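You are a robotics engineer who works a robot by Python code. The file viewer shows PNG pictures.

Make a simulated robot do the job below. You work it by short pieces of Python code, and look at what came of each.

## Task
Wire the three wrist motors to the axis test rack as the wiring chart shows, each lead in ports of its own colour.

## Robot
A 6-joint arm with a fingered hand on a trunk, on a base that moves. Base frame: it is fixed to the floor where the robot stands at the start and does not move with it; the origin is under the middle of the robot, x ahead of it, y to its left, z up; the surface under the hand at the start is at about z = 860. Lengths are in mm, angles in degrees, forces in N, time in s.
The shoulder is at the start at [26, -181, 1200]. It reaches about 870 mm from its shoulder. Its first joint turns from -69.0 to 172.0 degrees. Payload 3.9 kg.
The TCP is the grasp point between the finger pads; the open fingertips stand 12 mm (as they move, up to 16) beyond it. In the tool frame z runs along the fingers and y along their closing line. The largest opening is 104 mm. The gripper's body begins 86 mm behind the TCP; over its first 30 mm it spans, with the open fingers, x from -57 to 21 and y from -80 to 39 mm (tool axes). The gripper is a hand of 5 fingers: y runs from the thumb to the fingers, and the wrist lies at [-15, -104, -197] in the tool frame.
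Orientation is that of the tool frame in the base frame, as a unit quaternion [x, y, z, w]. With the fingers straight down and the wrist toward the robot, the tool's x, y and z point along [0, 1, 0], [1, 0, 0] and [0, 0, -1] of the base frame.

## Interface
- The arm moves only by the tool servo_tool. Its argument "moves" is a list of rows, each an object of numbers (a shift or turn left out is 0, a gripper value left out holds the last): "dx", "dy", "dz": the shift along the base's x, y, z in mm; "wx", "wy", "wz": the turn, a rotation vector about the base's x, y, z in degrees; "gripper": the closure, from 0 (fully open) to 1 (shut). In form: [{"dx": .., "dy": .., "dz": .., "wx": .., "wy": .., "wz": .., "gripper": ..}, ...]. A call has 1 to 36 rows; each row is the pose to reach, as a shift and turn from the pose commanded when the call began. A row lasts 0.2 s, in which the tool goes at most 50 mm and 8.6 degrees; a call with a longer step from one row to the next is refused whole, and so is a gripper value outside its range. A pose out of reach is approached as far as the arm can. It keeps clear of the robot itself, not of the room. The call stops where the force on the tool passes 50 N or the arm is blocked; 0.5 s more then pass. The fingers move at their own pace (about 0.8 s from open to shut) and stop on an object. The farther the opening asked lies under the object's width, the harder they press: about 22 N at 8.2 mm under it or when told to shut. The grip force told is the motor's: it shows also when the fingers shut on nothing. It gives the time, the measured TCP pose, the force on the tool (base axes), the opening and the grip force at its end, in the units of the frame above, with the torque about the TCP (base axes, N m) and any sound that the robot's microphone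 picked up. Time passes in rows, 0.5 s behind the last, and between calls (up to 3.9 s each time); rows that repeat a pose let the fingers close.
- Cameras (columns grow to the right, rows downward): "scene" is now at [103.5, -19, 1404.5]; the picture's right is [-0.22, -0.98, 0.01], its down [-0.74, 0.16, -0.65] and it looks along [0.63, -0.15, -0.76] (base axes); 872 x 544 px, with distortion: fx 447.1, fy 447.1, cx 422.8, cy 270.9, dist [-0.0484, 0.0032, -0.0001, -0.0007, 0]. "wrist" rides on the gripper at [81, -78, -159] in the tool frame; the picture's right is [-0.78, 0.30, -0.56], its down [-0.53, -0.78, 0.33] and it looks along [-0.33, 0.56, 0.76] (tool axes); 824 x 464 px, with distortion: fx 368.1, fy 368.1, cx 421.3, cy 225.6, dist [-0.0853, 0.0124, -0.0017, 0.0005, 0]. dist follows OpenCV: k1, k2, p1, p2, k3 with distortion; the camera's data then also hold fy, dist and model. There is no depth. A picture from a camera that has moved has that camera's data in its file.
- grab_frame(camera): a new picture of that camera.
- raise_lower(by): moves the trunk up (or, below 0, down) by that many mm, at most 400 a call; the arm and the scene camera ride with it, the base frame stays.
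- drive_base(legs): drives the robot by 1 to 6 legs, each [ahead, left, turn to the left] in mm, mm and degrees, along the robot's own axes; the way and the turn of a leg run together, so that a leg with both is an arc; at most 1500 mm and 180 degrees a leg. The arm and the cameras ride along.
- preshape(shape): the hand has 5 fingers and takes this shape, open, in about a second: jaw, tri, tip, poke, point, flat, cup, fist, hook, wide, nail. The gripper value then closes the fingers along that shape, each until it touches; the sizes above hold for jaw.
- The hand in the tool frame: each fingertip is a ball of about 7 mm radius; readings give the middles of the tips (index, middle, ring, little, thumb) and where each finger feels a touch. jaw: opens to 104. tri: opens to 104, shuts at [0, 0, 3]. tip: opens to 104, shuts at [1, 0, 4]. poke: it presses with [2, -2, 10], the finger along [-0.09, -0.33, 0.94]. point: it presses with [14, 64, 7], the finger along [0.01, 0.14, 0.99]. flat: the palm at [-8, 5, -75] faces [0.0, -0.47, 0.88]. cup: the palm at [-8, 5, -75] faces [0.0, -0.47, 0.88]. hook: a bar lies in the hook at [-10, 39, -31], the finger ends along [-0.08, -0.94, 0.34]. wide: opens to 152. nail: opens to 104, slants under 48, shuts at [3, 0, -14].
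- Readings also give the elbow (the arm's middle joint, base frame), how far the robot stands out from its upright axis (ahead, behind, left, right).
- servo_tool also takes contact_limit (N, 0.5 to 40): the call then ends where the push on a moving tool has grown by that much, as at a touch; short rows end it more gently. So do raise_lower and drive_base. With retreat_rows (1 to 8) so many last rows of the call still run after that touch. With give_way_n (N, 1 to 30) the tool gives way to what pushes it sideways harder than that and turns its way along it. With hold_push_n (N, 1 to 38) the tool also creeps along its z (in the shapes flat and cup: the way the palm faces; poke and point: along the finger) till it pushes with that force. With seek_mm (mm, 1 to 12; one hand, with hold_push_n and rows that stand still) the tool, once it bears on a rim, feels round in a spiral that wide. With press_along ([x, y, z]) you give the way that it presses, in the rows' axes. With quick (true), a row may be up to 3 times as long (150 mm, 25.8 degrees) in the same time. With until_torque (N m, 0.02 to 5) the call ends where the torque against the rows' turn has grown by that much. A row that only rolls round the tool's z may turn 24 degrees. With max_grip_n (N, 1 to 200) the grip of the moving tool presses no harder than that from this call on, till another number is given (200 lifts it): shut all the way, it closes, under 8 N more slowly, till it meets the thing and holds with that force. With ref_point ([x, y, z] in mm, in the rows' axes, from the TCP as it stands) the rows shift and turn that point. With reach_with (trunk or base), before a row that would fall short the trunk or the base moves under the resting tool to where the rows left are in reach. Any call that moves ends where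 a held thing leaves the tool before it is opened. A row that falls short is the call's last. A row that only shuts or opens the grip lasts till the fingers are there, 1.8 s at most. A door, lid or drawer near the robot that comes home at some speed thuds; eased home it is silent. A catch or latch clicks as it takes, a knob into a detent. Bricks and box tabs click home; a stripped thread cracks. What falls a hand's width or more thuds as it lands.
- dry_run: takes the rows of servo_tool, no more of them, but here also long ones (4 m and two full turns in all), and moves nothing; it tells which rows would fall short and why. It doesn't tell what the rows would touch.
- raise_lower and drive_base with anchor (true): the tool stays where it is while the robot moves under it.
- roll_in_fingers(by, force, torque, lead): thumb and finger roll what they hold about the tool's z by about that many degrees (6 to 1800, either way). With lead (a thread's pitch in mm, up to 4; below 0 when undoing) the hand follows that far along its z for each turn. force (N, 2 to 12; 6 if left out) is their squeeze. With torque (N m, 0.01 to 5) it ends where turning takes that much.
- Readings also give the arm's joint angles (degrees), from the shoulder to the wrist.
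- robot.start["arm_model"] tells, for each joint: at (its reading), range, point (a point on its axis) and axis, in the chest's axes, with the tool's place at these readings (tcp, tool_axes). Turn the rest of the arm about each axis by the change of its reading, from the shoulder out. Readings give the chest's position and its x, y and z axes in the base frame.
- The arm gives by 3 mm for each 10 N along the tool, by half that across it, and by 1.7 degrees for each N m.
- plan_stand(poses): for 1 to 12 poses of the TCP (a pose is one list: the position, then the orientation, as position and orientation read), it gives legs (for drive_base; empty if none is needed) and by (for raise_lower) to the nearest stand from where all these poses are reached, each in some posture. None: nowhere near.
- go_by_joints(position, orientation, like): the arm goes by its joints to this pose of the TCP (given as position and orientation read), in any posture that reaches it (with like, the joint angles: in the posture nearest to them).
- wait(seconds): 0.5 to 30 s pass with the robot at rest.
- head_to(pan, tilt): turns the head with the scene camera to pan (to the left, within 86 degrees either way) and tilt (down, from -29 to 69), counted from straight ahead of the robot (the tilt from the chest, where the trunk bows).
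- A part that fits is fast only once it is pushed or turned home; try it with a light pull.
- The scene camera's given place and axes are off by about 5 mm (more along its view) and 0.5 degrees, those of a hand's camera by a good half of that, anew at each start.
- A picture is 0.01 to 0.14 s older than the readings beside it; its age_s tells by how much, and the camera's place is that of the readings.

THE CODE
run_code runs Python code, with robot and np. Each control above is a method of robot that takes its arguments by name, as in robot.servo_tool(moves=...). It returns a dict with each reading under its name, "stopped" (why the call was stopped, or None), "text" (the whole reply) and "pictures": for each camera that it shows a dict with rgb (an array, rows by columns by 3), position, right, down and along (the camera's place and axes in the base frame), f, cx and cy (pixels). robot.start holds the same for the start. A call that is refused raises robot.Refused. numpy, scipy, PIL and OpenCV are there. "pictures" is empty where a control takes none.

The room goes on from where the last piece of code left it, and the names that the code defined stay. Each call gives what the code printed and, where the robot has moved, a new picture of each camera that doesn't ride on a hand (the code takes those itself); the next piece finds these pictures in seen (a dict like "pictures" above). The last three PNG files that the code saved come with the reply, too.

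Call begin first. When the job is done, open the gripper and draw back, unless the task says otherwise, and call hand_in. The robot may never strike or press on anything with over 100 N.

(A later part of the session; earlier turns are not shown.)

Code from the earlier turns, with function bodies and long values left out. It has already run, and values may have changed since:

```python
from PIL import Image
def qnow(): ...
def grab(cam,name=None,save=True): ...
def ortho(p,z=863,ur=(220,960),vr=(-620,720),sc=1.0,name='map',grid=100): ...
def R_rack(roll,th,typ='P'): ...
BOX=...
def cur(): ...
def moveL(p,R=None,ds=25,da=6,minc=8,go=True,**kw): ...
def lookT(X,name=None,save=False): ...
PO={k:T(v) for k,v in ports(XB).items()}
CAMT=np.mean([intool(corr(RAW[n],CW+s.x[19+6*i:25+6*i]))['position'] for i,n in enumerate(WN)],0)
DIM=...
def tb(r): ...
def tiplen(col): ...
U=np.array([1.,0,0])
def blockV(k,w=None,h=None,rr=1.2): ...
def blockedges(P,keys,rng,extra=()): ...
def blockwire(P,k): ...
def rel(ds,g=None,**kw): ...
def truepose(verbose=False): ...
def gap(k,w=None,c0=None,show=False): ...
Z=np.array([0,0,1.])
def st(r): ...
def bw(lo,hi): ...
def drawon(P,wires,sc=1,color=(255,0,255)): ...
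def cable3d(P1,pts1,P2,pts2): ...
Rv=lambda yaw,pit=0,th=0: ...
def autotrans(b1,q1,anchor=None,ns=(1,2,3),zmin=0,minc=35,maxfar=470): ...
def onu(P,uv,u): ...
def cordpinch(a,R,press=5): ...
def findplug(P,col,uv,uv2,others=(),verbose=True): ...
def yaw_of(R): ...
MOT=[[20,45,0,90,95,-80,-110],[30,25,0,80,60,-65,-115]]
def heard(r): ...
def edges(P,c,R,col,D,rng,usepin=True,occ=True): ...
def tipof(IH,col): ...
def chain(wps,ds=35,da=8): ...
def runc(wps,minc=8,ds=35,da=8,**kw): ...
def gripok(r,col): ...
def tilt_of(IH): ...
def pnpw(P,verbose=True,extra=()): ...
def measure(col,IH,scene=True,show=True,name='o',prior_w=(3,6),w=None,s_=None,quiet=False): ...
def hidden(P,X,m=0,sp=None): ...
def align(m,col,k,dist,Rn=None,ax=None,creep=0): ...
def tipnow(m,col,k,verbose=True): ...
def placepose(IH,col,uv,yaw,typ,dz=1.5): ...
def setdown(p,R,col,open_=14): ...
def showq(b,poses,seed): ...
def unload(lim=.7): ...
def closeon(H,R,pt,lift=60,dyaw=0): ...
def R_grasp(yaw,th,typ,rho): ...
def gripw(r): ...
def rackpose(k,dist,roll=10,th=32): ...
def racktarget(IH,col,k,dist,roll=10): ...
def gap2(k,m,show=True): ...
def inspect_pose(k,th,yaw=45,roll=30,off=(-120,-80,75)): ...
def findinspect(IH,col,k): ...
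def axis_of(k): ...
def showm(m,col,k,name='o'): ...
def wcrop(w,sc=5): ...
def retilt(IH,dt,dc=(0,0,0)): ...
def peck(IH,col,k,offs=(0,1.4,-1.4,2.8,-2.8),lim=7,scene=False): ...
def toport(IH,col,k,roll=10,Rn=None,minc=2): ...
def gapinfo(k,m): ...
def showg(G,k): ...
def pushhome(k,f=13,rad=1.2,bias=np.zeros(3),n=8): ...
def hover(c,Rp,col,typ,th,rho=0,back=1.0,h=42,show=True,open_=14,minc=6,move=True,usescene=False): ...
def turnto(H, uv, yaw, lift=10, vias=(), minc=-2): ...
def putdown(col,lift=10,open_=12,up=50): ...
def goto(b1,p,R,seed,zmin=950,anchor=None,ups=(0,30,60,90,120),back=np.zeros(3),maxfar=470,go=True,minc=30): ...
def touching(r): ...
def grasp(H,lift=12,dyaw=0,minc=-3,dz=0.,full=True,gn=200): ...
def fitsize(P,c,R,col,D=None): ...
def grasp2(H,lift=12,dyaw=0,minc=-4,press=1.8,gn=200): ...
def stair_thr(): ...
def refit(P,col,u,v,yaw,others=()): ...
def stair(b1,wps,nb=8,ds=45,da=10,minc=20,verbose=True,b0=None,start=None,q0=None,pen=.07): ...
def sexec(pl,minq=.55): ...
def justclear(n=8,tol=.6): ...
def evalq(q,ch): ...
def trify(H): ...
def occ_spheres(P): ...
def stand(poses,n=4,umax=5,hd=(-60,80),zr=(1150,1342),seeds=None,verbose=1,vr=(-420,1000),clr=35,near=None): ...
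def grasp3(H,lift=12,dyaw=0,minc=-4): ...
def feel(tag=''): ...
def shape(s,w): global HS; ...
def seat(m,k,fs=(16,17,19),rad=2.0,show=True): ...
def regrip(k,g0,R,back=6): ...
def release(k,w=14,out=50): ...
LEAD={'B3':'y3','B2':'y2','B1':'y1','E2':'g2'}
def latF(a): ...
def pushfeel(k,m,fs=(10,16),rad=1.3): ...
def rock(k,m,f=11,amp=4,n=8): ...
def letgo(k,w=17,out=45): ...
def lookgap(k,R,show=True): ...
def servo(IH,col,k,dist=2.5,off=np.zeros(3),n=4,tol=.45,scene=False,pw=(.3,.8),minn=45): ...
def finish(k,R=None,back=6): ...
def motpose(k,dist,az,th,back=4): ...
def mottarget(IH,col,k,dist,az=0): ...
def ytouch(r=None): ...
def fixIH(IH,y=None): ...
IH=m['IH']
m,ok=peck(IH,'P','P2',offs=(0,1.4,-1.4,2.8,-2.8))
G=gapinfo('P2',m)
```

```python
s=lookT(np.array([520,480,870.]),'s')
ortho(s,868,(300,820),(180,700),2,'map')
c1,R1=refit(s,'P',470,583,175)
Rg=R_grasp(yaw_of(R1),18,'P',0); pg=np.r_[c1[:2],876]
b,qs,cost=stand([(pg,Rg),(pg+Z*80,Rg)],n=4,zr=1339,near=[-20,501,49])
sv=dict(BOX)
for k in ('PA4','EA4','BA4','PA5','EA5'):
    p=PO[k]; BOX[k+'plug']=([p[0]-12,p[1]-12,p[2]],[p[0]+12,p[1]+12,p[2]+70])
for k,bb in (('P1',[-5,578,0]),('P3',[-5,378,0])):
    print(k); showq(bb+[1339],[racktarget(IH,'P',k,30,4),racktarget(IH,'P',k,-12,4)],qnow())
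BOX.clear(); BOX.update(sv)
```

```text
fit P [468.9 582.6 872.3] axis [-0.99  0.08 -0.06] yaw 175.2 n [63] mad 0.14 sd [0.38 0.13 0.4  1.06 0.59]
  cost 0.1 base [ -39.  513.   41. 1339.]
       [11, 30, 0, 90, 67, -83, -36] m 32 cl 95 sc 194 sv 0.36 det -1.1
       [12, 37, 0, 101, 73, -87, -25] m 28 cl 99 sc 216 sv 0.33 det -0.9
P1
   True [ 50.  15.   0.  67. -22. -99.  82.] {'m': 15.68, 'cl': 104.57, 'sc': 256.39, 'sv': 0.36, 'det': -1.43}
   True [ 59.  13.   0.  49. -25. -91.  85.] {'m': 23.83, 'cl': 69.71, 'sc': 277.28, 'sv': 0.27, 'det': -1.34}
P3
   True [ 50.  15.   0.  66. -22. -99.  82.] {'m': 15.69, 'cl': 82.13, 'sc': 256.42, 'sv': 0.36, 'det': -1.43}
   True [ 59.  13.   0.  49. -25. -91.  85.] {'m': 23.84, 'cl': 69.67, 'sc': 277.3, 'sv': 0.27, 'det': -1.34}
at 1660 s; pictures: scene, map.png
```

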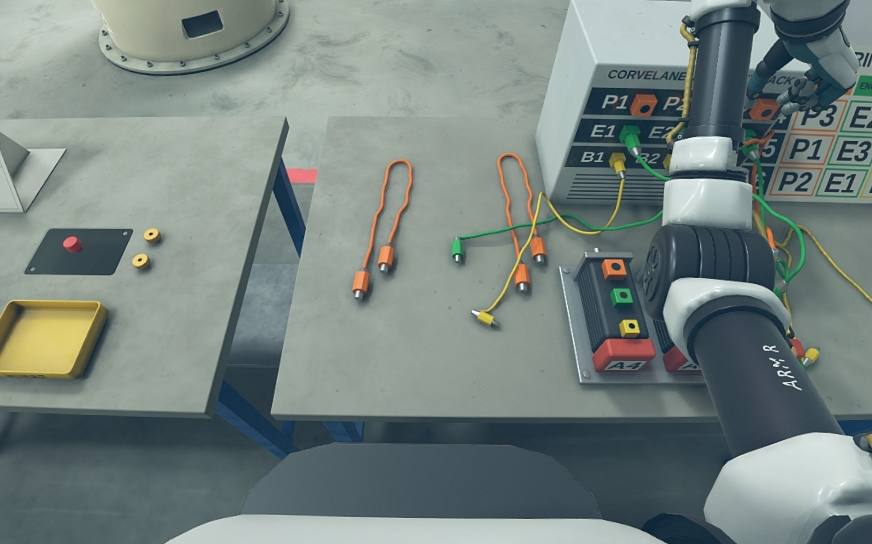

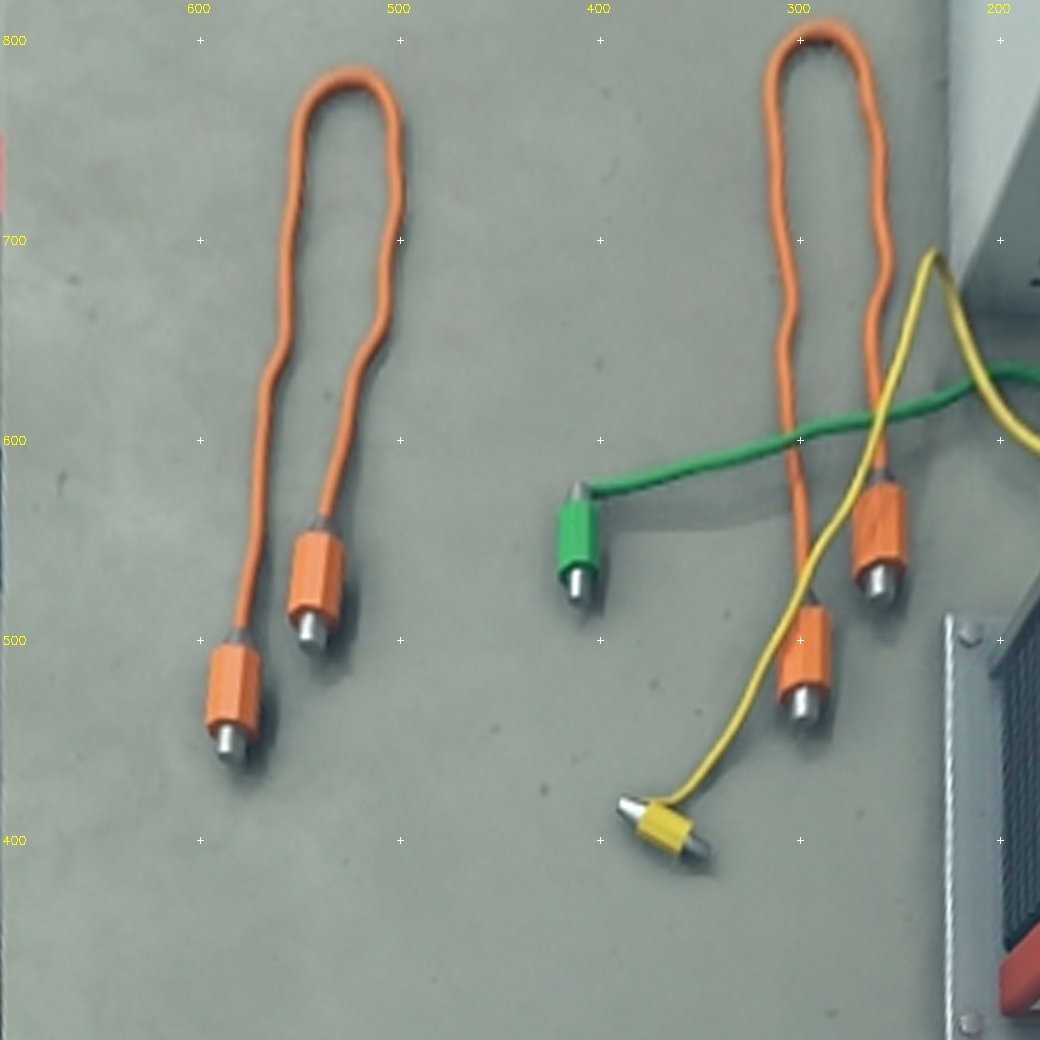

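```python
b=np.array([-39,513,41,1339.])
for wps in ([(np.array([520,100,1170.]),Rv(30,0,10)),(np.array([480,350,1100.]),Rv(110,0,10)),(pg+Z*110,Rg)],
            [(np.array([540,80,1170.]),Rv(40,0,10)),(np.array([500,300,1080.]),Rv(100,0,10)),(np.array([480,500,1020.]),Rv(150,0,15)),(pg+Z*110,Rg)]):
    pl=stair(b,wps)
    if pl and pl['qual']>.55: break
```

```text
stair quality 0.34 hand 66 [('a', 9), ('b', [-16.0, 490.0, 15.0]), ('a', 8), ('b', [-39.0, 513.0, 41.0]), ('a', 2)] qend [ 14.  38.   0. 104.  75. -89. -21.]
  stair quality 0.61 hand 59 [('a', 11), ('b', [-21.0, 495.0, 20.0]), ('a', 6), ('b', [-39.0, 513.0, 41.0]), ('a', 2)] qend [ 14.  38.   0. 104.  75. -89. -21.]
at 1660 s; pictures: none, as the robot has not moved
```

```python
sexec(pl)
H=hover(c1,R1,'P','P',18,back=5,open_=14)
```

```text
T[ 499.   334.4 1070.3] q[28, -4, 0, 114, 16, -108, -5] F[ 0.7 -0.3  0.1] w 37.0 gf 0.1
T[ 477.4  529.4 1007.5] q[26, 6, 0, 104, 45, -107, -22] F[ 0.4 -1.1 -0.2] w 37.0 gf 0.0
T[469.  582.7 983.3] q[12, 39, 0, 106, 75, -89, -20] F[ 0.3 -0.3  0.6] w 37.0 gf 0.1
check ok True {'m': 27.71, 'cl': 88.62, 'sc': 212.85, 'sv': 0.32} hand (44.2, 'table', 45) jump 3 qend [  8.  37.   0.  99.  72. -84. -30.]
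T[466.4 564.3 916.4] q[8, 37, 0, 99, 72, -83, -30] F[-0.5 -0.   0.3] w 37.0 gf 0.0 mF[ 0.2 -0.1 -0.2]
  fit P [470.2 582.7 872.4] axis [-1.    0.09 -0.02] yaw 174.9 n [188] mad 0.36 sd [0.08 0.07 0.08 0.45 0.24]
  cam-cmd [-0.6  0.2 -1.6] shift [1.3 0.1 0.1]
at 1678 s; pictures: scene, o.png
```

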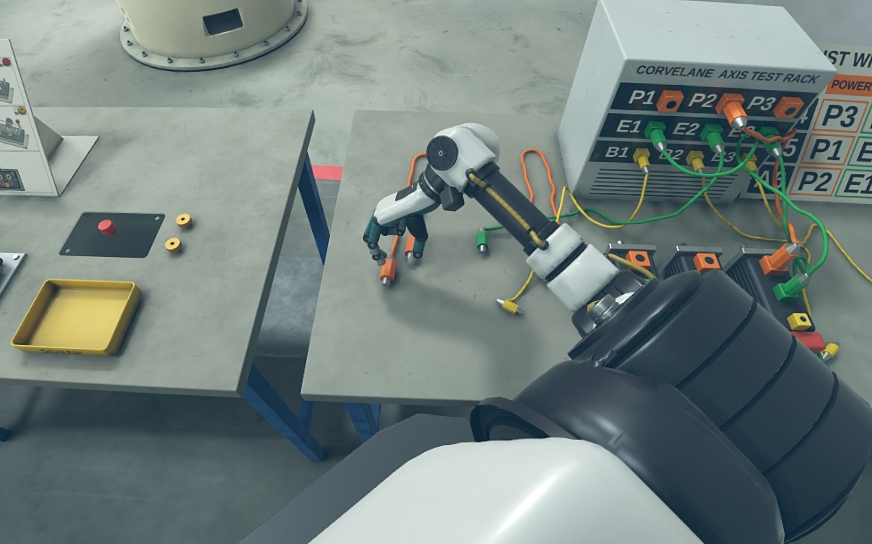

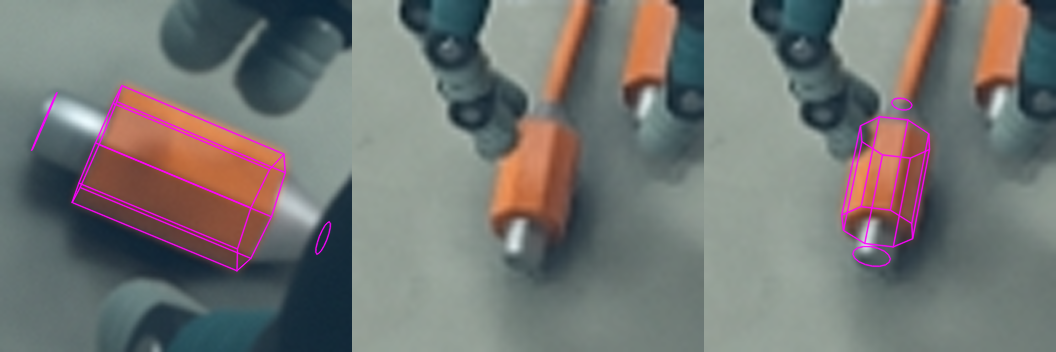

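```python
DIM['P']['lp']=13.
IH0=grasp3(H); print(H['ok'])
IH0=(np.array([IH0[0][0],ytouch(),IH0[0][2]]),IH0[1])
m=measure('P',IH0,scene=True,prior_w=(1.5,6))
```

```text
check ok True {'m': 29.63, 'cl': 91.58, 'sc': 195.56, 'sv': 0.35} hand (6.8, 'table', 45) jump 4 qend [ 12.  30.   0.  89.  66. -84. -36.]
T[476.3 583.7 878.6] q[12, 30, 0, 90, 66, -84, -36] F[-0.5 -0.1  1. ] w 37.0 gf 0.1
T[476.6 583.6 875.9] q[12, 30, 0, 89, 66, -84, -37] F[-0.6  1.5  3.4] w 36.5 gf 0.1
  STOPPED: stopped in row 6: the force on the tool changed by as much as was asked; the commanded pos t:-m---
    [None, [-13.0, 23.0, 12.4], None, None, None]
  clear at 875.8 (touch 876.8)
T[475.6 582.9 876. ] q[12, 30, 0, 90, 66, -84, -36] F[-0.3 -0.8  0.3] w 17.2 gf 22.2 t:im--T mF[-0.1  0.1  0.2]
T[477.2 581.8 888. ] q[12, 31, 0, 92, 67, -84, -35] F[ 1.  -0.5 -0.6] w 17.1 gf 21.6 t:im--T mF[0.4 0.  0.1]
  IH [ 4.8 -0.3  4.8] touch widths [24.  24.7 23.7 23.2] [[8.3, 11.3, 4.0], [-8.1, 10.3, 4.8], None, None, [0.0, -11.9, 3.5]]
True
  pnp holes 0 edges 0 [0. 0. 0.] sd [1. 1. 1.]
  in hand c [ 5.3 -1.4  3.9] tilt 16.0 skew -1.7 | tip [439.6 583.5 887.2] axis [-1.    0.05  0.04] | true-cmd [-0.2  0.7  0.3] [194, 35]
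at 1687 s; pictures: scene, o.png
```

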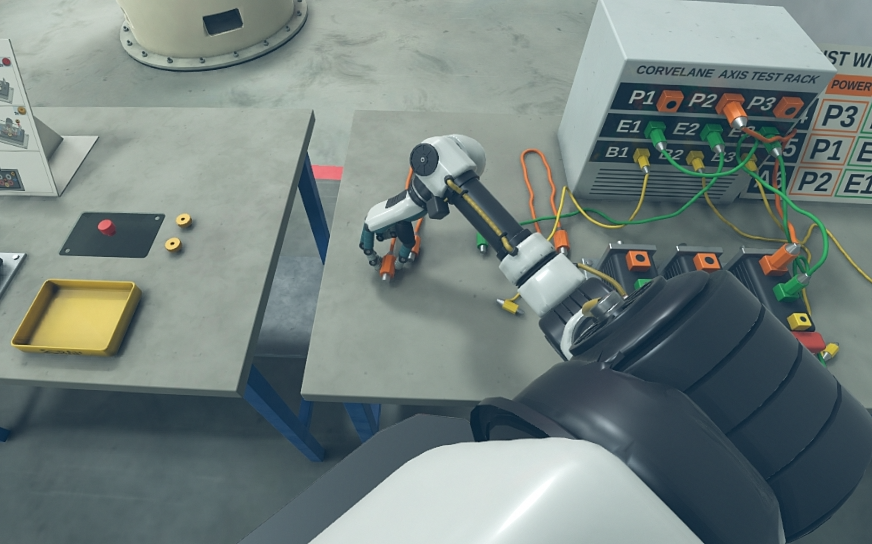

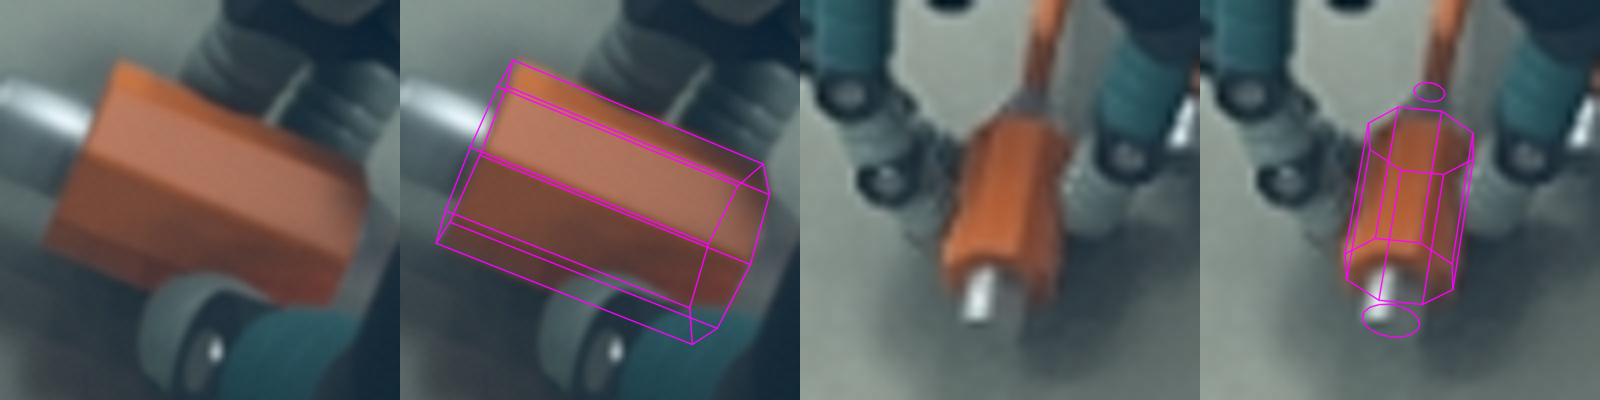

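```python
def alongLOS(IH,d):
    los=(IH[0]-CAMT)/np.linalg.norm(IH[0]-CAMT); return (IH[0]+los*d,IH[1])
IH=alongLOS(m['IH'],2.5); print(IH[0])
pm,Rm=mottarget(IH,'P','PA4',30,5); pm2,_=mottarget(IH,'P','PA4',-13,5)
b2,qs2,cost2=stand([(pm,Rm),(pm2,Rm),(pm+np.array([0,120,120]),Rm)],n=2,zr=1339,seeds=MOT,near=[-200,280,12])
wps=[(np.array([477,582,960.]),cur()[1]),(np.array([490,520,1080.]),Rv(178,0,18-30)),(np.array([480,330,1100.]),Rv(185,0,18-75)),(pm+Z*30,Rm)]
pl=stair(b2,wps,minc=5)
```

```text
[ 4.34 -0.41  6.04]
  cost 0.1 base [-216.  349.    8. 1339.]
       [18, 25, 0, 91, 76, -46, -127] m 45 cl 75 sc 185 sv 0.26 det -0.9
       [17, 24, 0, 85, 81, -44, -137] m 35 cl 34 sc 181 sv 0.24 det -0.9
       [27, 5, 0, 105, 43, -62, -107] m 23 cl 194 sc 137 sv 0.38 det -1.0
  stair quality 1.00 hand 50 [('a', 4), ('b', [-149.0, 412.0, 21.0]), ('a', 6), ('b', [-216.0, 349.0, 8.0]), ('a', 5)] qend [  18.   26.    0.   95.   73.  -47. -122.]
at 1687 s; pictures: none, as the robot has not moved
```

```python
sexec(pl)
m=measure('P',IH,scene=False,prior_w=(.3,30)); Image.fromarray(m['w']['rgb']).save('w.png'); s=lookT(np.array([500,300,900.]),'s')
```

```text
T[ 481.6  551.9 1020.2] q[4, 53, 0, 119, 73, -77, -19] F[-0.4  0.4 -0.1] w 17.0 gf 22.0 t:im--T
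T[ 481.5  368.7 1097. ] q[22, 20, 0, 114, 41, -78, -74] F[-0.3 -0.1 -0.4] w 16.4 gf 22.3 t:im--T
T[ 447.6  165.8 1053.8] q[19, 25, 0, 96, 72, -48, -121] F[ 0.5  1.  -0.8] w 16.7 gf 22.3 t:im--T
  pnp holes 2 edges 113 [-0.2 -1.2 -1. ] sd [0.17 0.21 0.19]
  in hand c [ 3.9 -1.3  5.3] tilt 20.0 skew -2.3 | tip [ 453.3  165.7 1017.1] axis [ 0.07 -0.01 -1.  ] | true-cmd [-1.2 -1.5 -1.2] [170]
at 1703 s; pictures: scene, o.png, w.png
```

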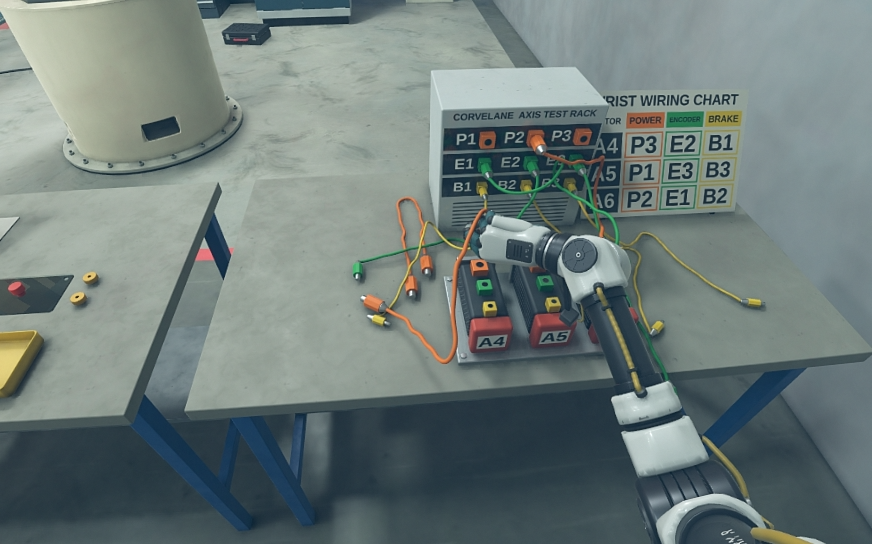

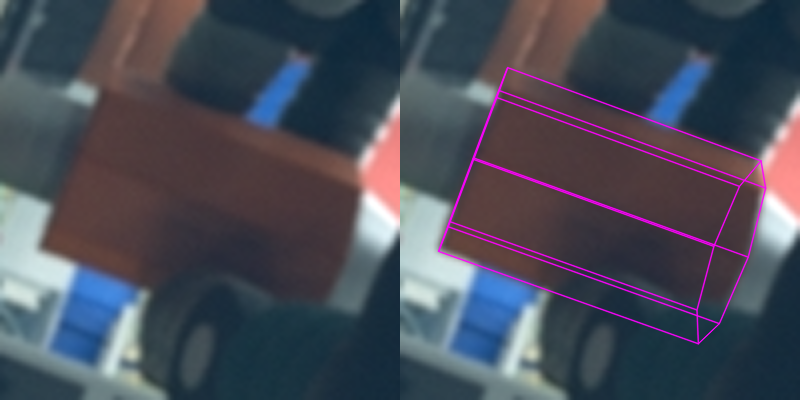

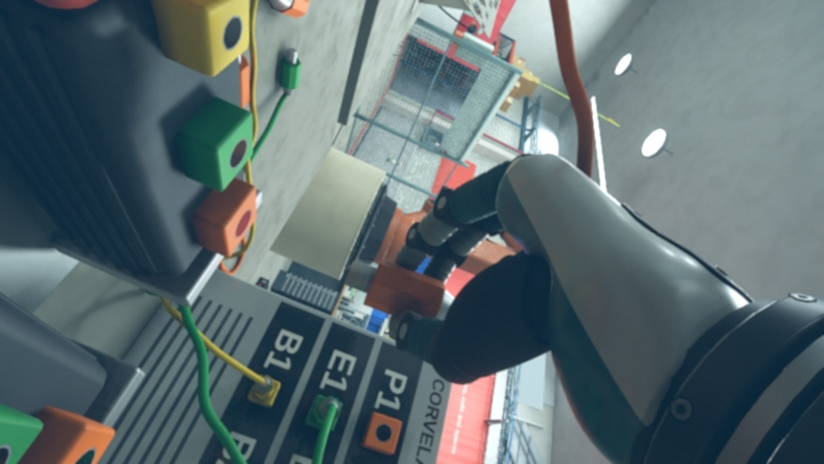

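```python
IH=retilt(m['IH'],-1.5); m['IH']=IH
p,R=align(m,'P','PA4',5); moveL(p,R,minc=0,settle=1,ds=12,contact_limit=5)
m,ok=peck(IH,'P','PA4',offs=(0.5,2,-1,3.5,-2.5)); print(ok)
if ok: r=rock('PA4',m)
G=gapinfo('PA4',m); showg(G,'PA4')
```

```text
check ok True {'m': 43.35, 'cl': 55.99, 'sc': 180.42, 'sv': 0.26} hand (23.9, 'A5body', 41) jump 2 qend [  19.   23.    0.   87.   75.  -47. -129.]
T[448.2 169.9 999. ] q[19, 23, 0, 88, 76, -47, -128] F[ 0.   0.7 -0.9] w 15.6 gf 21.7 t:im--T
   err [-0.2 -1.7  2.1] axis [ 0.02 -0.01 -1.  ] [176] dv 0.8
   err [ 0.4 -0.6  0.8] axis [ 0.02 -0.01 -1.  ] [176] dv 0.9
   err [ 0.4 -0.5  1. ] axis [ 0.01 -0.02 -1.  ] [170] dv 0.9
   err [-0.3 -0.3  1. ] axis [ 0.01 -0.02 -1.  ] [178] dv 0.9
T[448.3 171.8 990. ] q[19, 22, 0, 86, 77, -46, -131] F[-0.3  0.9  3. ] w 15.9 gf 21.9 t:im--T
  tip-port [-0.3  1.1 -4.9]
  PECK 0.5 depth 4.9 []
True
T[447.9 172.9 984. ] q[18, 22, 0, 85, 78, -46, -133] F[-1.3  2.6  8.9] w 13.9 gf 21.7 t:im--T
  depth by hand 10.1 [] [7.2, 13.1, 3.7] [-3.5, -17.7, 2.5]
  gap 3.6 axis [ 0.05 -0.06 -1.  ] body off [-3.   0.5  0. ] in hand [ 2.4 -3.   3.1] [119]
at 1714 s; pictures: scene, o.png
```

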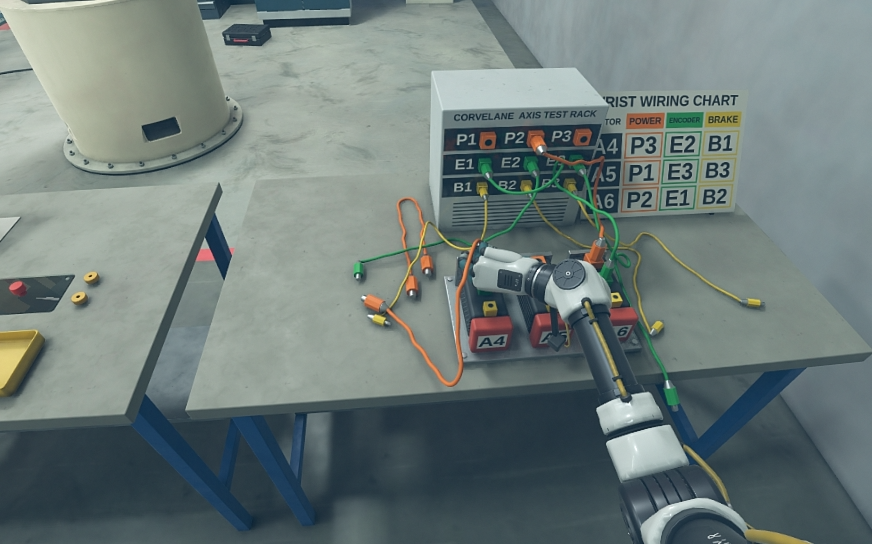

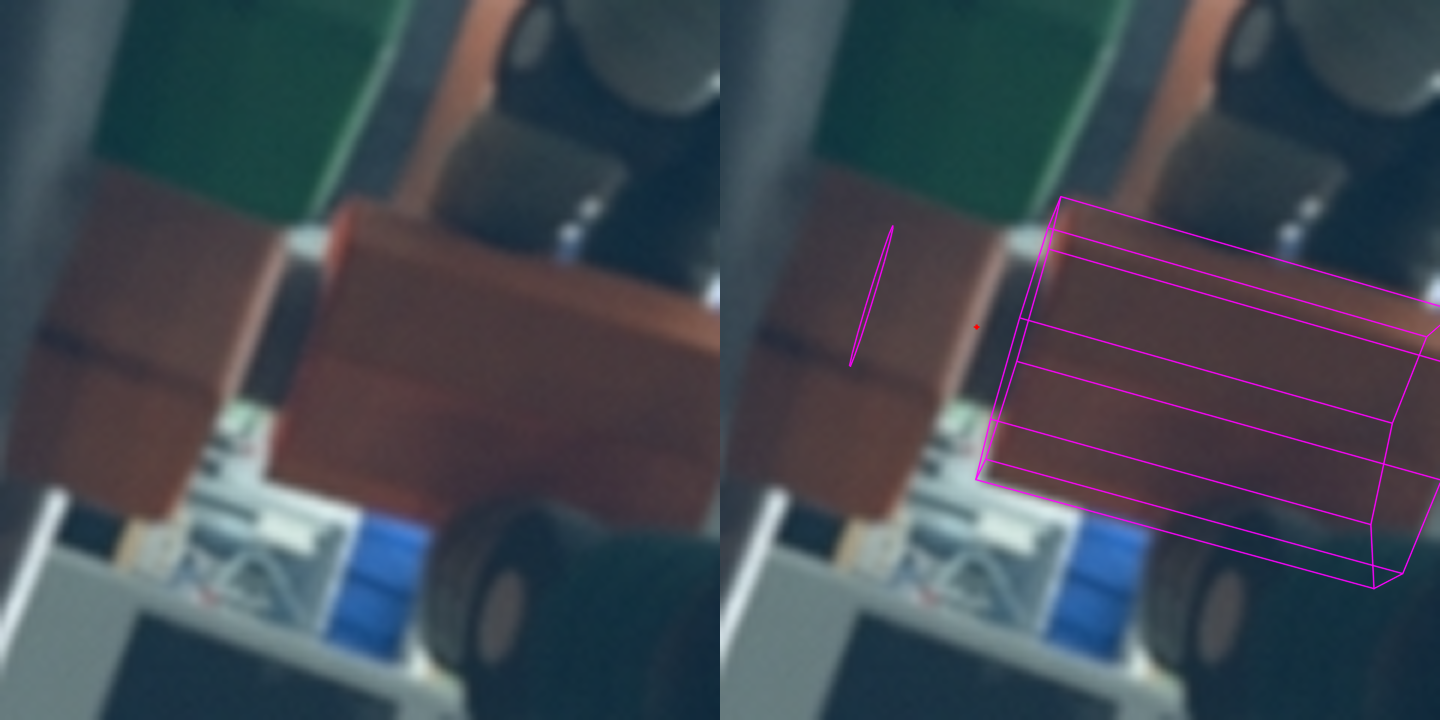

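```python
sn=pushfeel('PA4',m,fs=(16,17)); G=gapinfo('PA4',m); showg(G,'PA4')
```

```text
T[448.2 172.3 978.6] q[19, 22, 0, 84, 79, -45, -134] F[ 1.3 -0.5 12.3] w 13.3 gf 22.2 t:im--T
  heard: snap
   ['heard: snap']
  depth by hand 15.5 thumb [-4.3, -19.5, 2.3]
  gap 0.6 axis [ 0.2   0.04 -0.98] body off [-4.  -0.7  0. ] in hand [ 1.  -3.7  1.7] [70]
at 1717 s; pictures: scene, o.png
```

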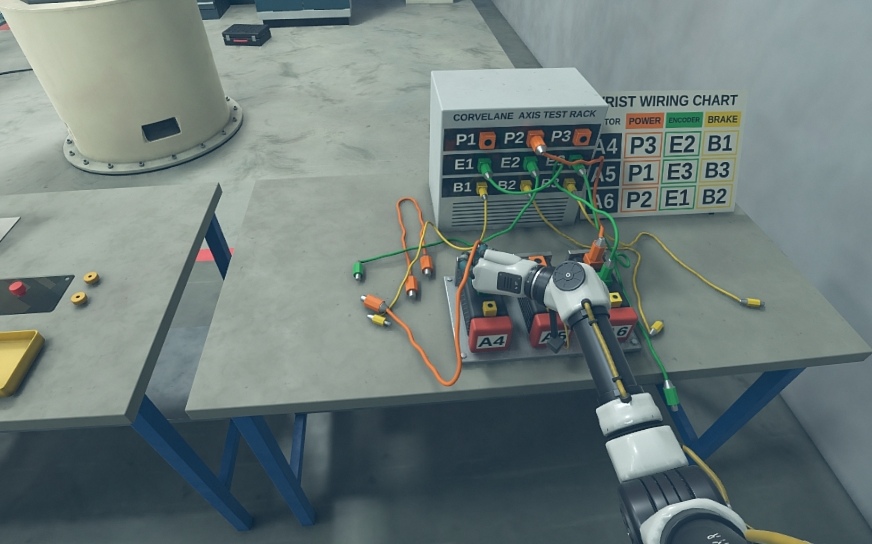

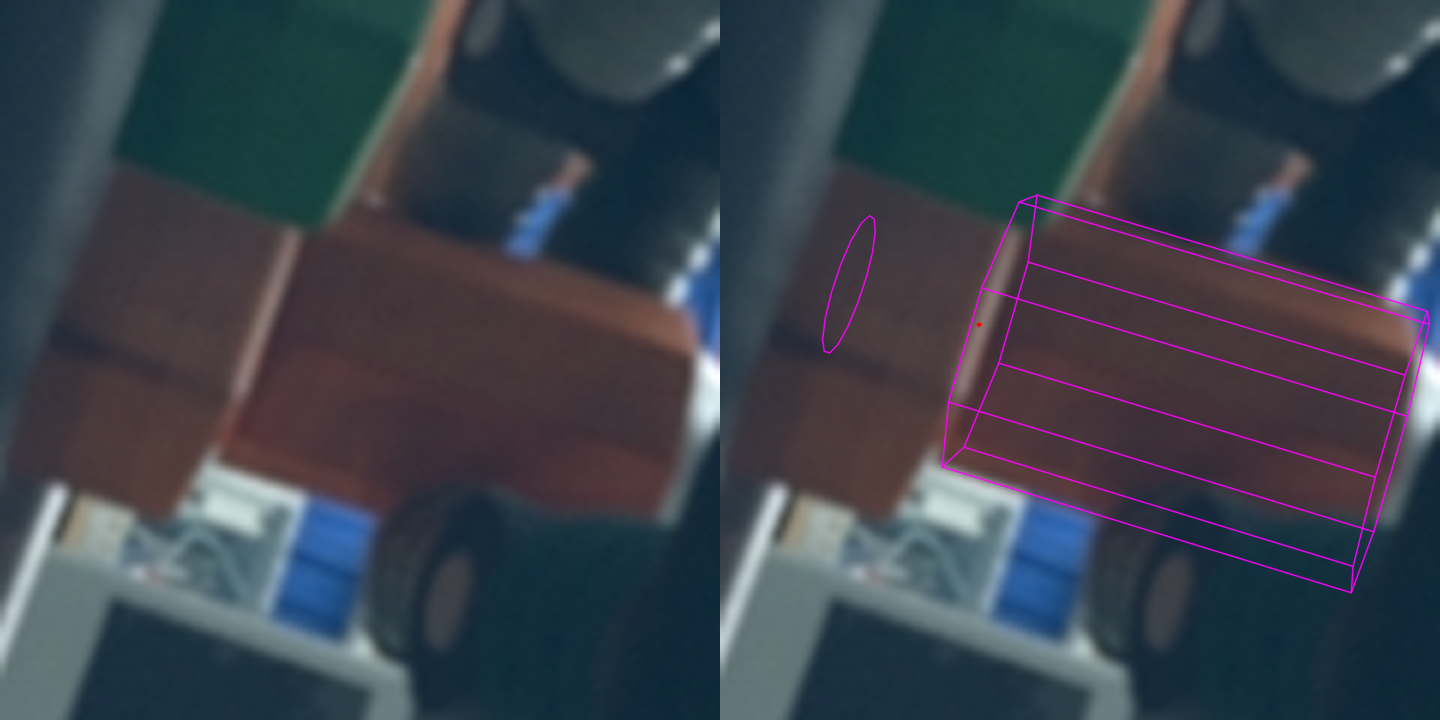

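```python
LEAD['PA4']='o1'
release('PA4')
V=np.array([0,1.,0])
rel([Z*8-U*15-V*8,Z*20-U*35-V*20,Z*40-U*50-V*30,Z*70-U*60-V*30],contact_limit=6)
s=lookT(np.array([450,330,880.]),'s'); ortho(s,868,(240,720),(120,600),2.2,'map')
```

```text
T[448.1 172.  979. ] q[18, 22, 0, 85, 78, -46, -134] F[ 0.2 -0.4  8.3] w 13.3 gf 21.8 t:im--T
T[447.3 171.8 978.9] q[18, 22, 0, 85, 78, -46, -133] F[-1.3  0.4  4.8] w 13.2 gf 22.1 t:im--T
T[447.6 171.9 979.2] q[18, 22, 0, 85, 78, -46, -133] F[ 0.8  0.7 -0.3] w 36.6 gf 0.0 mF[-0.1 -0.4 -0.1]
T[ 400.6  165.5 1021.7] q[9, 28, 0, 103, 73, -44, -118] F[ 0.9  1.  -1. ] w 36.6 gf 0.0
   []
T[ 341.5  136.1 1091.8] q[-3, 48, 0, 121, 73, -32, -99] F[ 0.5 -0.1  0. ] w 36.5 gf 0.0
at 1731 s; pictures: scene, map.png
```

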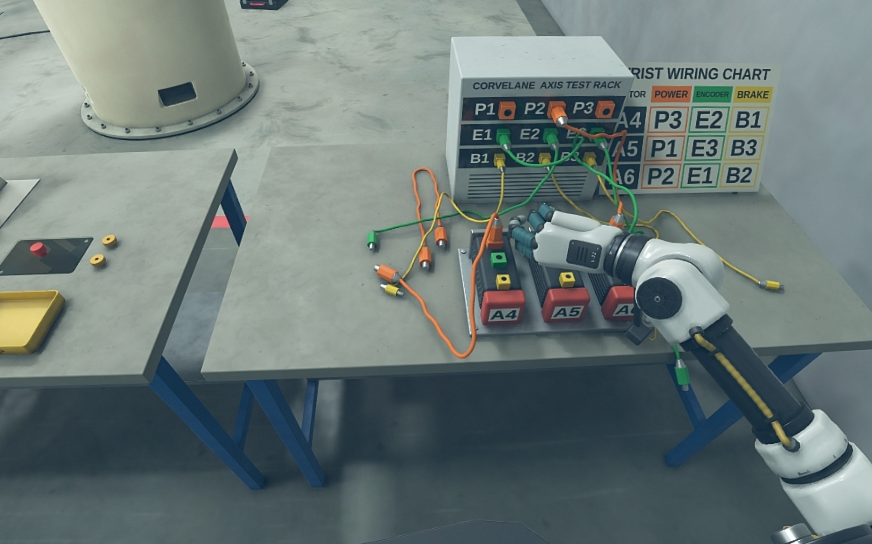

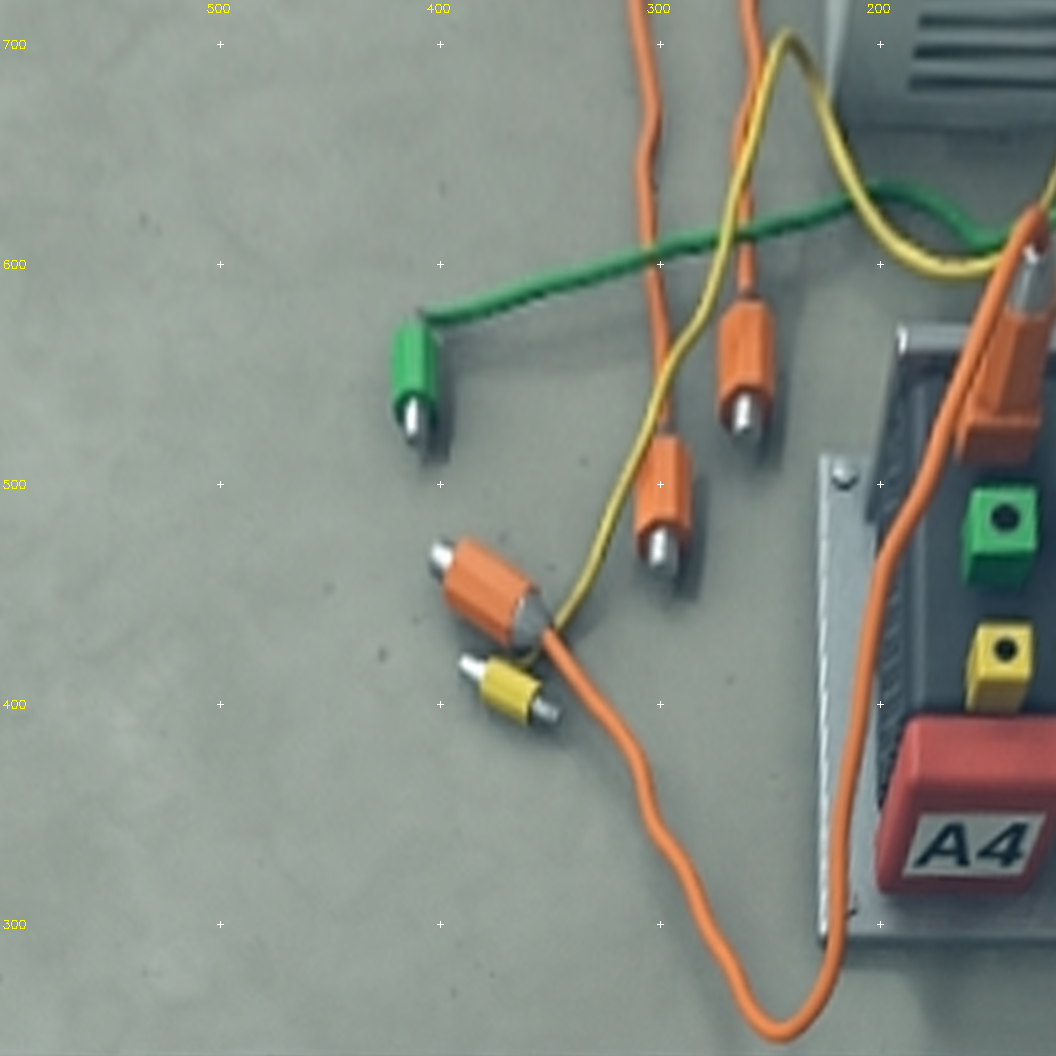

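```python
c1,R1=refit(s,'P',450,378,57)
Rg=R_grasp(yaw_of(R1)-8,18,'P',0); pg=np.r_[c1[:2],876]
b,qs,cost=stand([(pg,Rg),(pg+Z*80,Rg),(pg+np.array([40,-60,230]),Rv(35,0,18))],n=4,zr=1339,near=[-100,500,0])
for wps in ([(np.array([360,200,1130.]),Rv(160,0,18-55)),(np.array([410,330,1080.]),Rv(100,0,10)),(pg+Z*110,Rg)],):
    pl=stair(b,wps)
```

```text
fit P [445.9 375.8 872.3] axis [ 0.57  0.82 -0.  ] yaw 55.1 n [53] mad 0.11 sd [0.42 0.2  0.4  0.6  0.82]
  cost 0.1 base [-177.  628.    5. 1339.]
       [24, 4, 0, 69, -14, -57, 57] m 21 cl 95 sc 133 sv 0.39 det -1.2
       [26, 5, 0, 81, -12, -71, 53] m 23 cl 174 sc 145 sv 0.46 det -1.3
       [45, 10, 0, 77, -13, -88, 57] m 27 cl 220 sc 227 sv 0.42 det -1.4
  stair quality 1.00 hand 112 [('a', 7), ('b', [-177.0, 628.0, 5.0]), ('a', 12)] qend [ 28.   5.   0.  85. -11. -76.  52.]
at 1731 s; pictures: none, as the robot has not moved
```

```python
sexec(pl)
H=hover(c1,R1,'P','P',18,back=4,open_=11)
w0=grab('wrist','w',False); ortho(w0,868,(380,510),(310,440),6,'map',grid=20)
```

```text
T[ 373.8  232.2 1116.6] q[33, -2, 0, 110, 13, -96, -48] F[ 0.9 -0.   0.1] w 36.5 gf 0.0
T[447.1 377.4 987.5] q[28, 5, 0, 86, -12, -76, 52] F[ 0.4 -0.2  0.3] w 36.5 gf 0.0
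check ok True {'m': 21.72, 'cl': 136.4, 'sc': 126.08, 'sv': 0.46} hand (43.9, 'table', 45) jump 4 qend [ 22.   6.   0.  82.  -7. -65.  46.]
T[429.9 389.7 918.9] q[22, 5, 0, 83, -7, -66, 46] F[-0.2 -0.8 -0.3] w 33.3 gf 0.1 mF[ 0.1  0.3 -0.3]
  fit P [446.7 376.2 872.3] axis [ 0.59  0.81 -0.03] yaw 53.7 n [153] mad 0.41 sd [0.07 0.09 0.05 0.57 0.31]
  cam-cmd [-1.9  2.9  1.3] shift [0.7 0.4 0. ]
at 1749 s; pictures: scene, o.png, map.png
```

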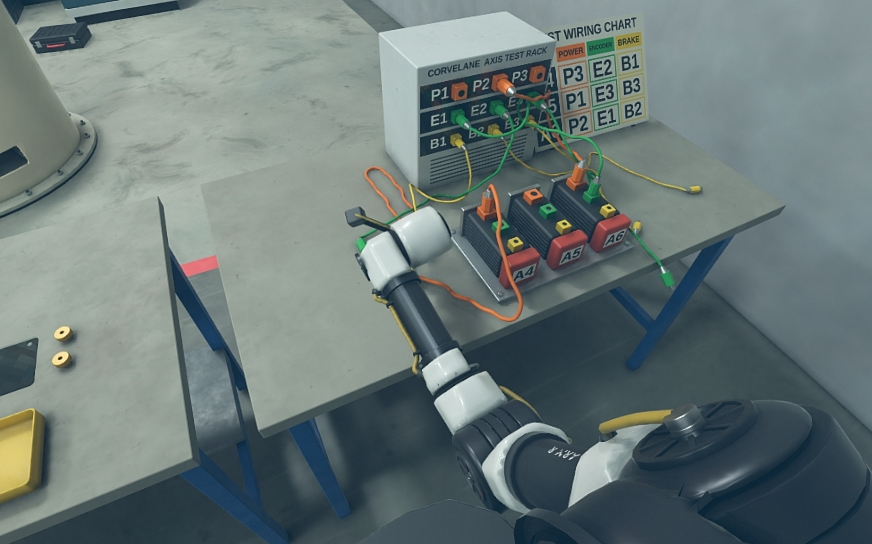

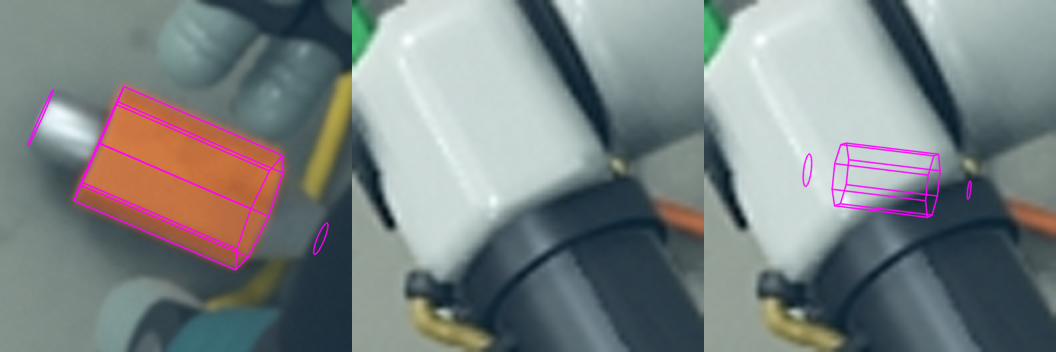

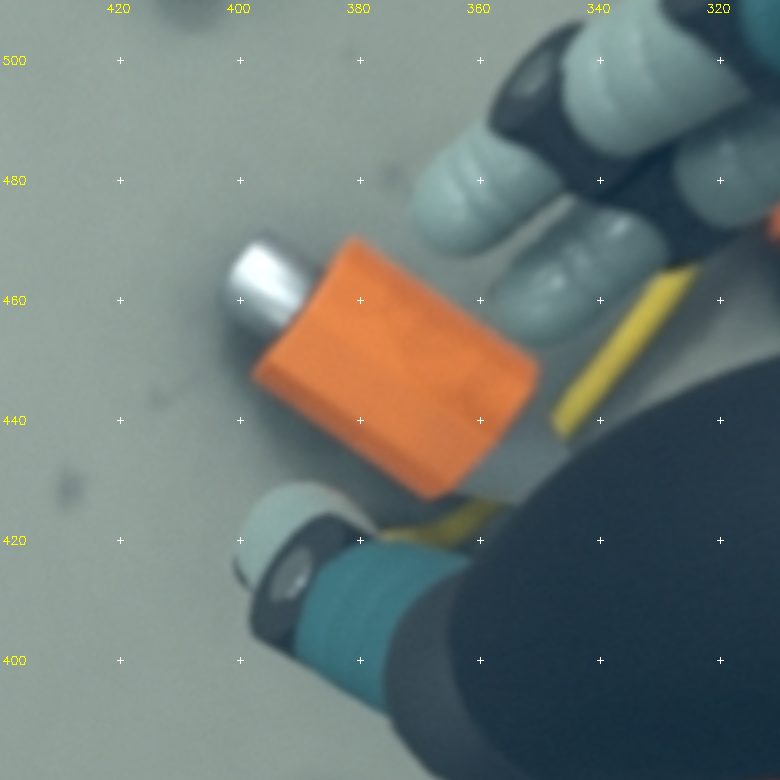

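```python
H['back']=3.5
IH0=grasp3(H,dyaw=-11); print(H['ok'])
IH0=(np.array([IH0[0][0],ytouch(),IH0[0][2]]),IH0[1])
m=measure('P',alongLOS(IH0,1),scene=False,prior_w=(.3,30))
```

```text
check ok True {'m': 20.53, 'cl': 99.26, 'sc': 129.17, 'sv': 0.39} hand (6.8, 'table', 45) jump 8 qend [ 24.   4.   0.  69. -18. -59.  62.]
T[446.2 372.8 881.3] q[24, 4, 0, 70, -18, -59, 62] F[-0.3  0.9  0.1] w 33.3 gf 0.1
T[445.4 370.7 875.7] q[24, 4, 0, 69, -18, -58, 62] F[-0.3  0.5  2. ] w 32.9 gf 0.0
  STOPPED: stopped in row 7: the force on the tool changed by as much as was asked; the commanded pos t:-m---
    [None, [-12.8, 21.6, 11.4], None, None, None]
  clear at 876.2 (touch 875.8)
T[445.1 371.  876.1] q[24, 4, 0, 70, -18, -58, 62] F[ 0.9 -0.  -0.2] w 19.8 gf 22.6 t:im--T mF[ 0. -0. -0.]
T[445.1 371.5 889.2] q[24, 4, 0, 72, -17, -61, 61] F[-0.4 -0.3  1.1] w 18.4 gf 22.2 t:im--T mF[-0.  -0.1 -0.3]
  IH [ 3.3 -0.3  4.6] touch widths [22.7 23.9 24.5 23. ] [[6.8, 9.8, 3.8], [-9.4, 12.2, 2.7], None, None, [-0.2, -13.2, 3.0]]
True
  pnp holes 1 edges 136 [0.1 1.  0.5] sd [0.36 0.27 0.4 ]
  in hand c [ 3.9 -2.1  3.2] tilt 17.3 skew -6.5 | tip [466.8 399.9 887.1] axis [0.65 0.76 0.01] | true-cmd [-0.4  0.  -0.7] [146]
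at 1759 s; pictures: scene, o.png
```

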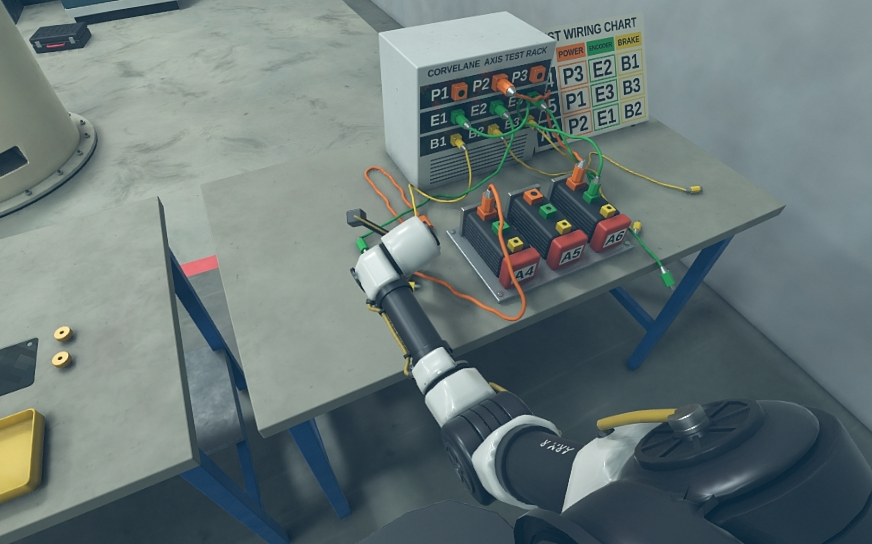

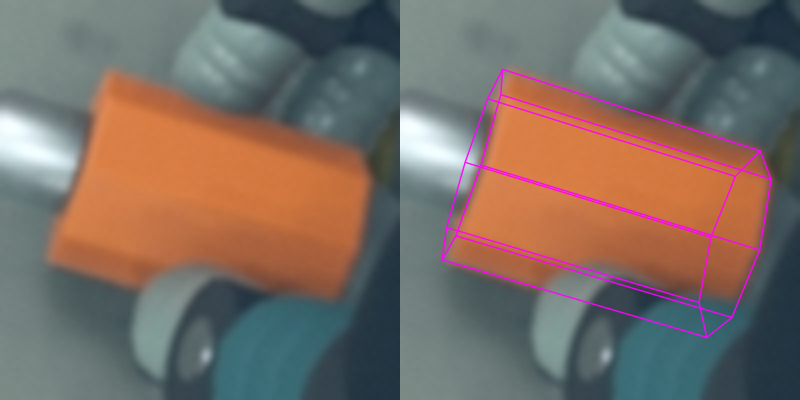

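```python
IH=alongLOS(m['IH'],2.2)
b=np.array([-5,378,0,1339.]); pr,Rr=racktarget(IH,'P','P3',40,4)
wps=[(np.array([455,375,1000.]),cur()[1]),(np.array([520,330,1180.]),Rv(35,0,35)),(np.array([570,150,1270.]),Rv(20,0,45)),(np.array([570,-170,1270.]),Rv(5,0,40)),(pr+Z*60,Rr)]
pl=stair(b,wps,minc=10)
```

```text
stair quality 0.77 hand 52 [('a', 14), ('b', [-5.0, 378.0, 0.0]), ('a', 11)] qend [  54.   16.    0.   71.  -24. -106.   81.]
at 1759 s; pictures: none, as the robot has not moved
```

```python
r=runc(wps[:1],contact_limit=4); assert not r['stopped']
r=runc(wps[1:3],ds=30); print(r['stopped'])
s=lookT(np.array([480,150,1000.]),'s')
```

```text
check ok True {'m': 20.91, 'cl': 135.78, 'sc': 137.64, 'sv': 0.43} hand (43.2, 'table', 45) jump 4 qend [ 30.   4.   0.  83. -15. -78.  55.]
T[ 456.   375.  1000.1] q[30, 4, 0, 84, -15, -78, 55] F[ 0.3  0.1 -0.5] w 17.5 gf 21.5 t:im--T
check ok True {'m': 26.61, 'cl': 195.37, 'sc': 171.76, 'sv': 0.25} hand (120.9, 'rack', 0) jump 7 qend [ 68.  26.   0.  51.  -1. -67.  71.]
T[ 571.   149.4 1269.8] q[68, 26, 0, 52, -1, -67, 71] F[-0.4  0.1 -0.3] w 17.5 gf 21.8 t:im--T
None
at 1769 s; pictures: scene
```

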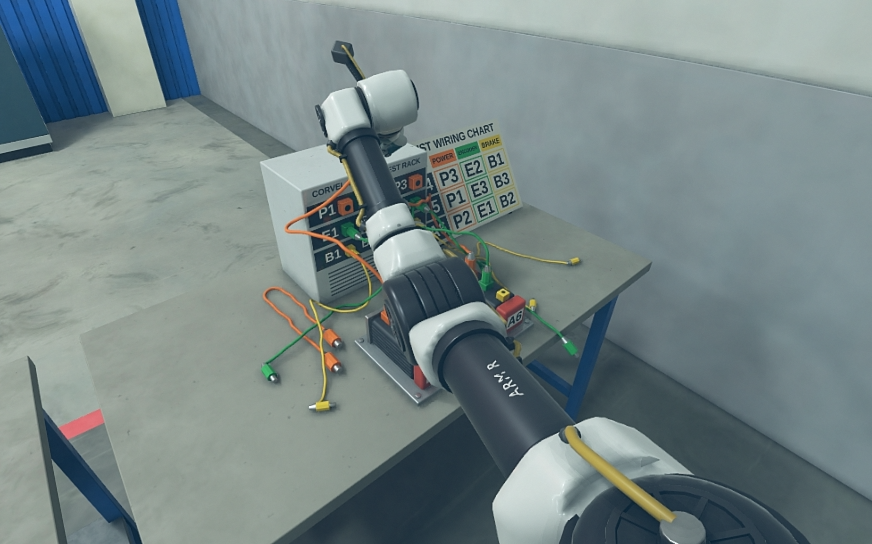

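```python
wps=[(np.array([570,-190,1260.]),Rv(5,0,40)),(pr+Z*55,Rr)]
pl=stair(b,wps,minc=10); sexec(pl)
m=measure('P',IH,scene=False,prior_w=(.15,30)); Image.fromarray(m['w']['rgb']).save('w.png'); s=lookT(np.array([520,50,1000.]),'s')
```

```text
stair quality 0.80 hand 72 [('a', 1), ('b', [-5.0, 378.0, 0.0]), ('a', 11)] qend [  54.   16.    0.   71.  -24. -106.   81.]
T[ 570.4  106.9 1268.3] q[74, 28, 0, 41, -1, -62, 69] F[ 0.2 -0.1 -0.7] w 17.5 gf 22.2 t:im--T
T[ 578.2  -71.3 1161.4] q[54, 15, 0, 72, -24, -106, 81] F[-0.5 -0.2  0.3] w 17.4 gf 21.7 t:im--T
  pnp holes 1 edges 50 [ 0.4  1.  -0.4] sd [0.52 0.38 0.45]
  in hand c [ 4.6 -2.7  3.3] tilt 15.7 skew -6.3 | tip [ 615.4  -69.4 1160.6] axis [ 1.   -0.    0.03] | true-cmd [ 1.5  1.2 -1.5] [156]
at 1782 s; pictures: scene, o.png, w.png
```

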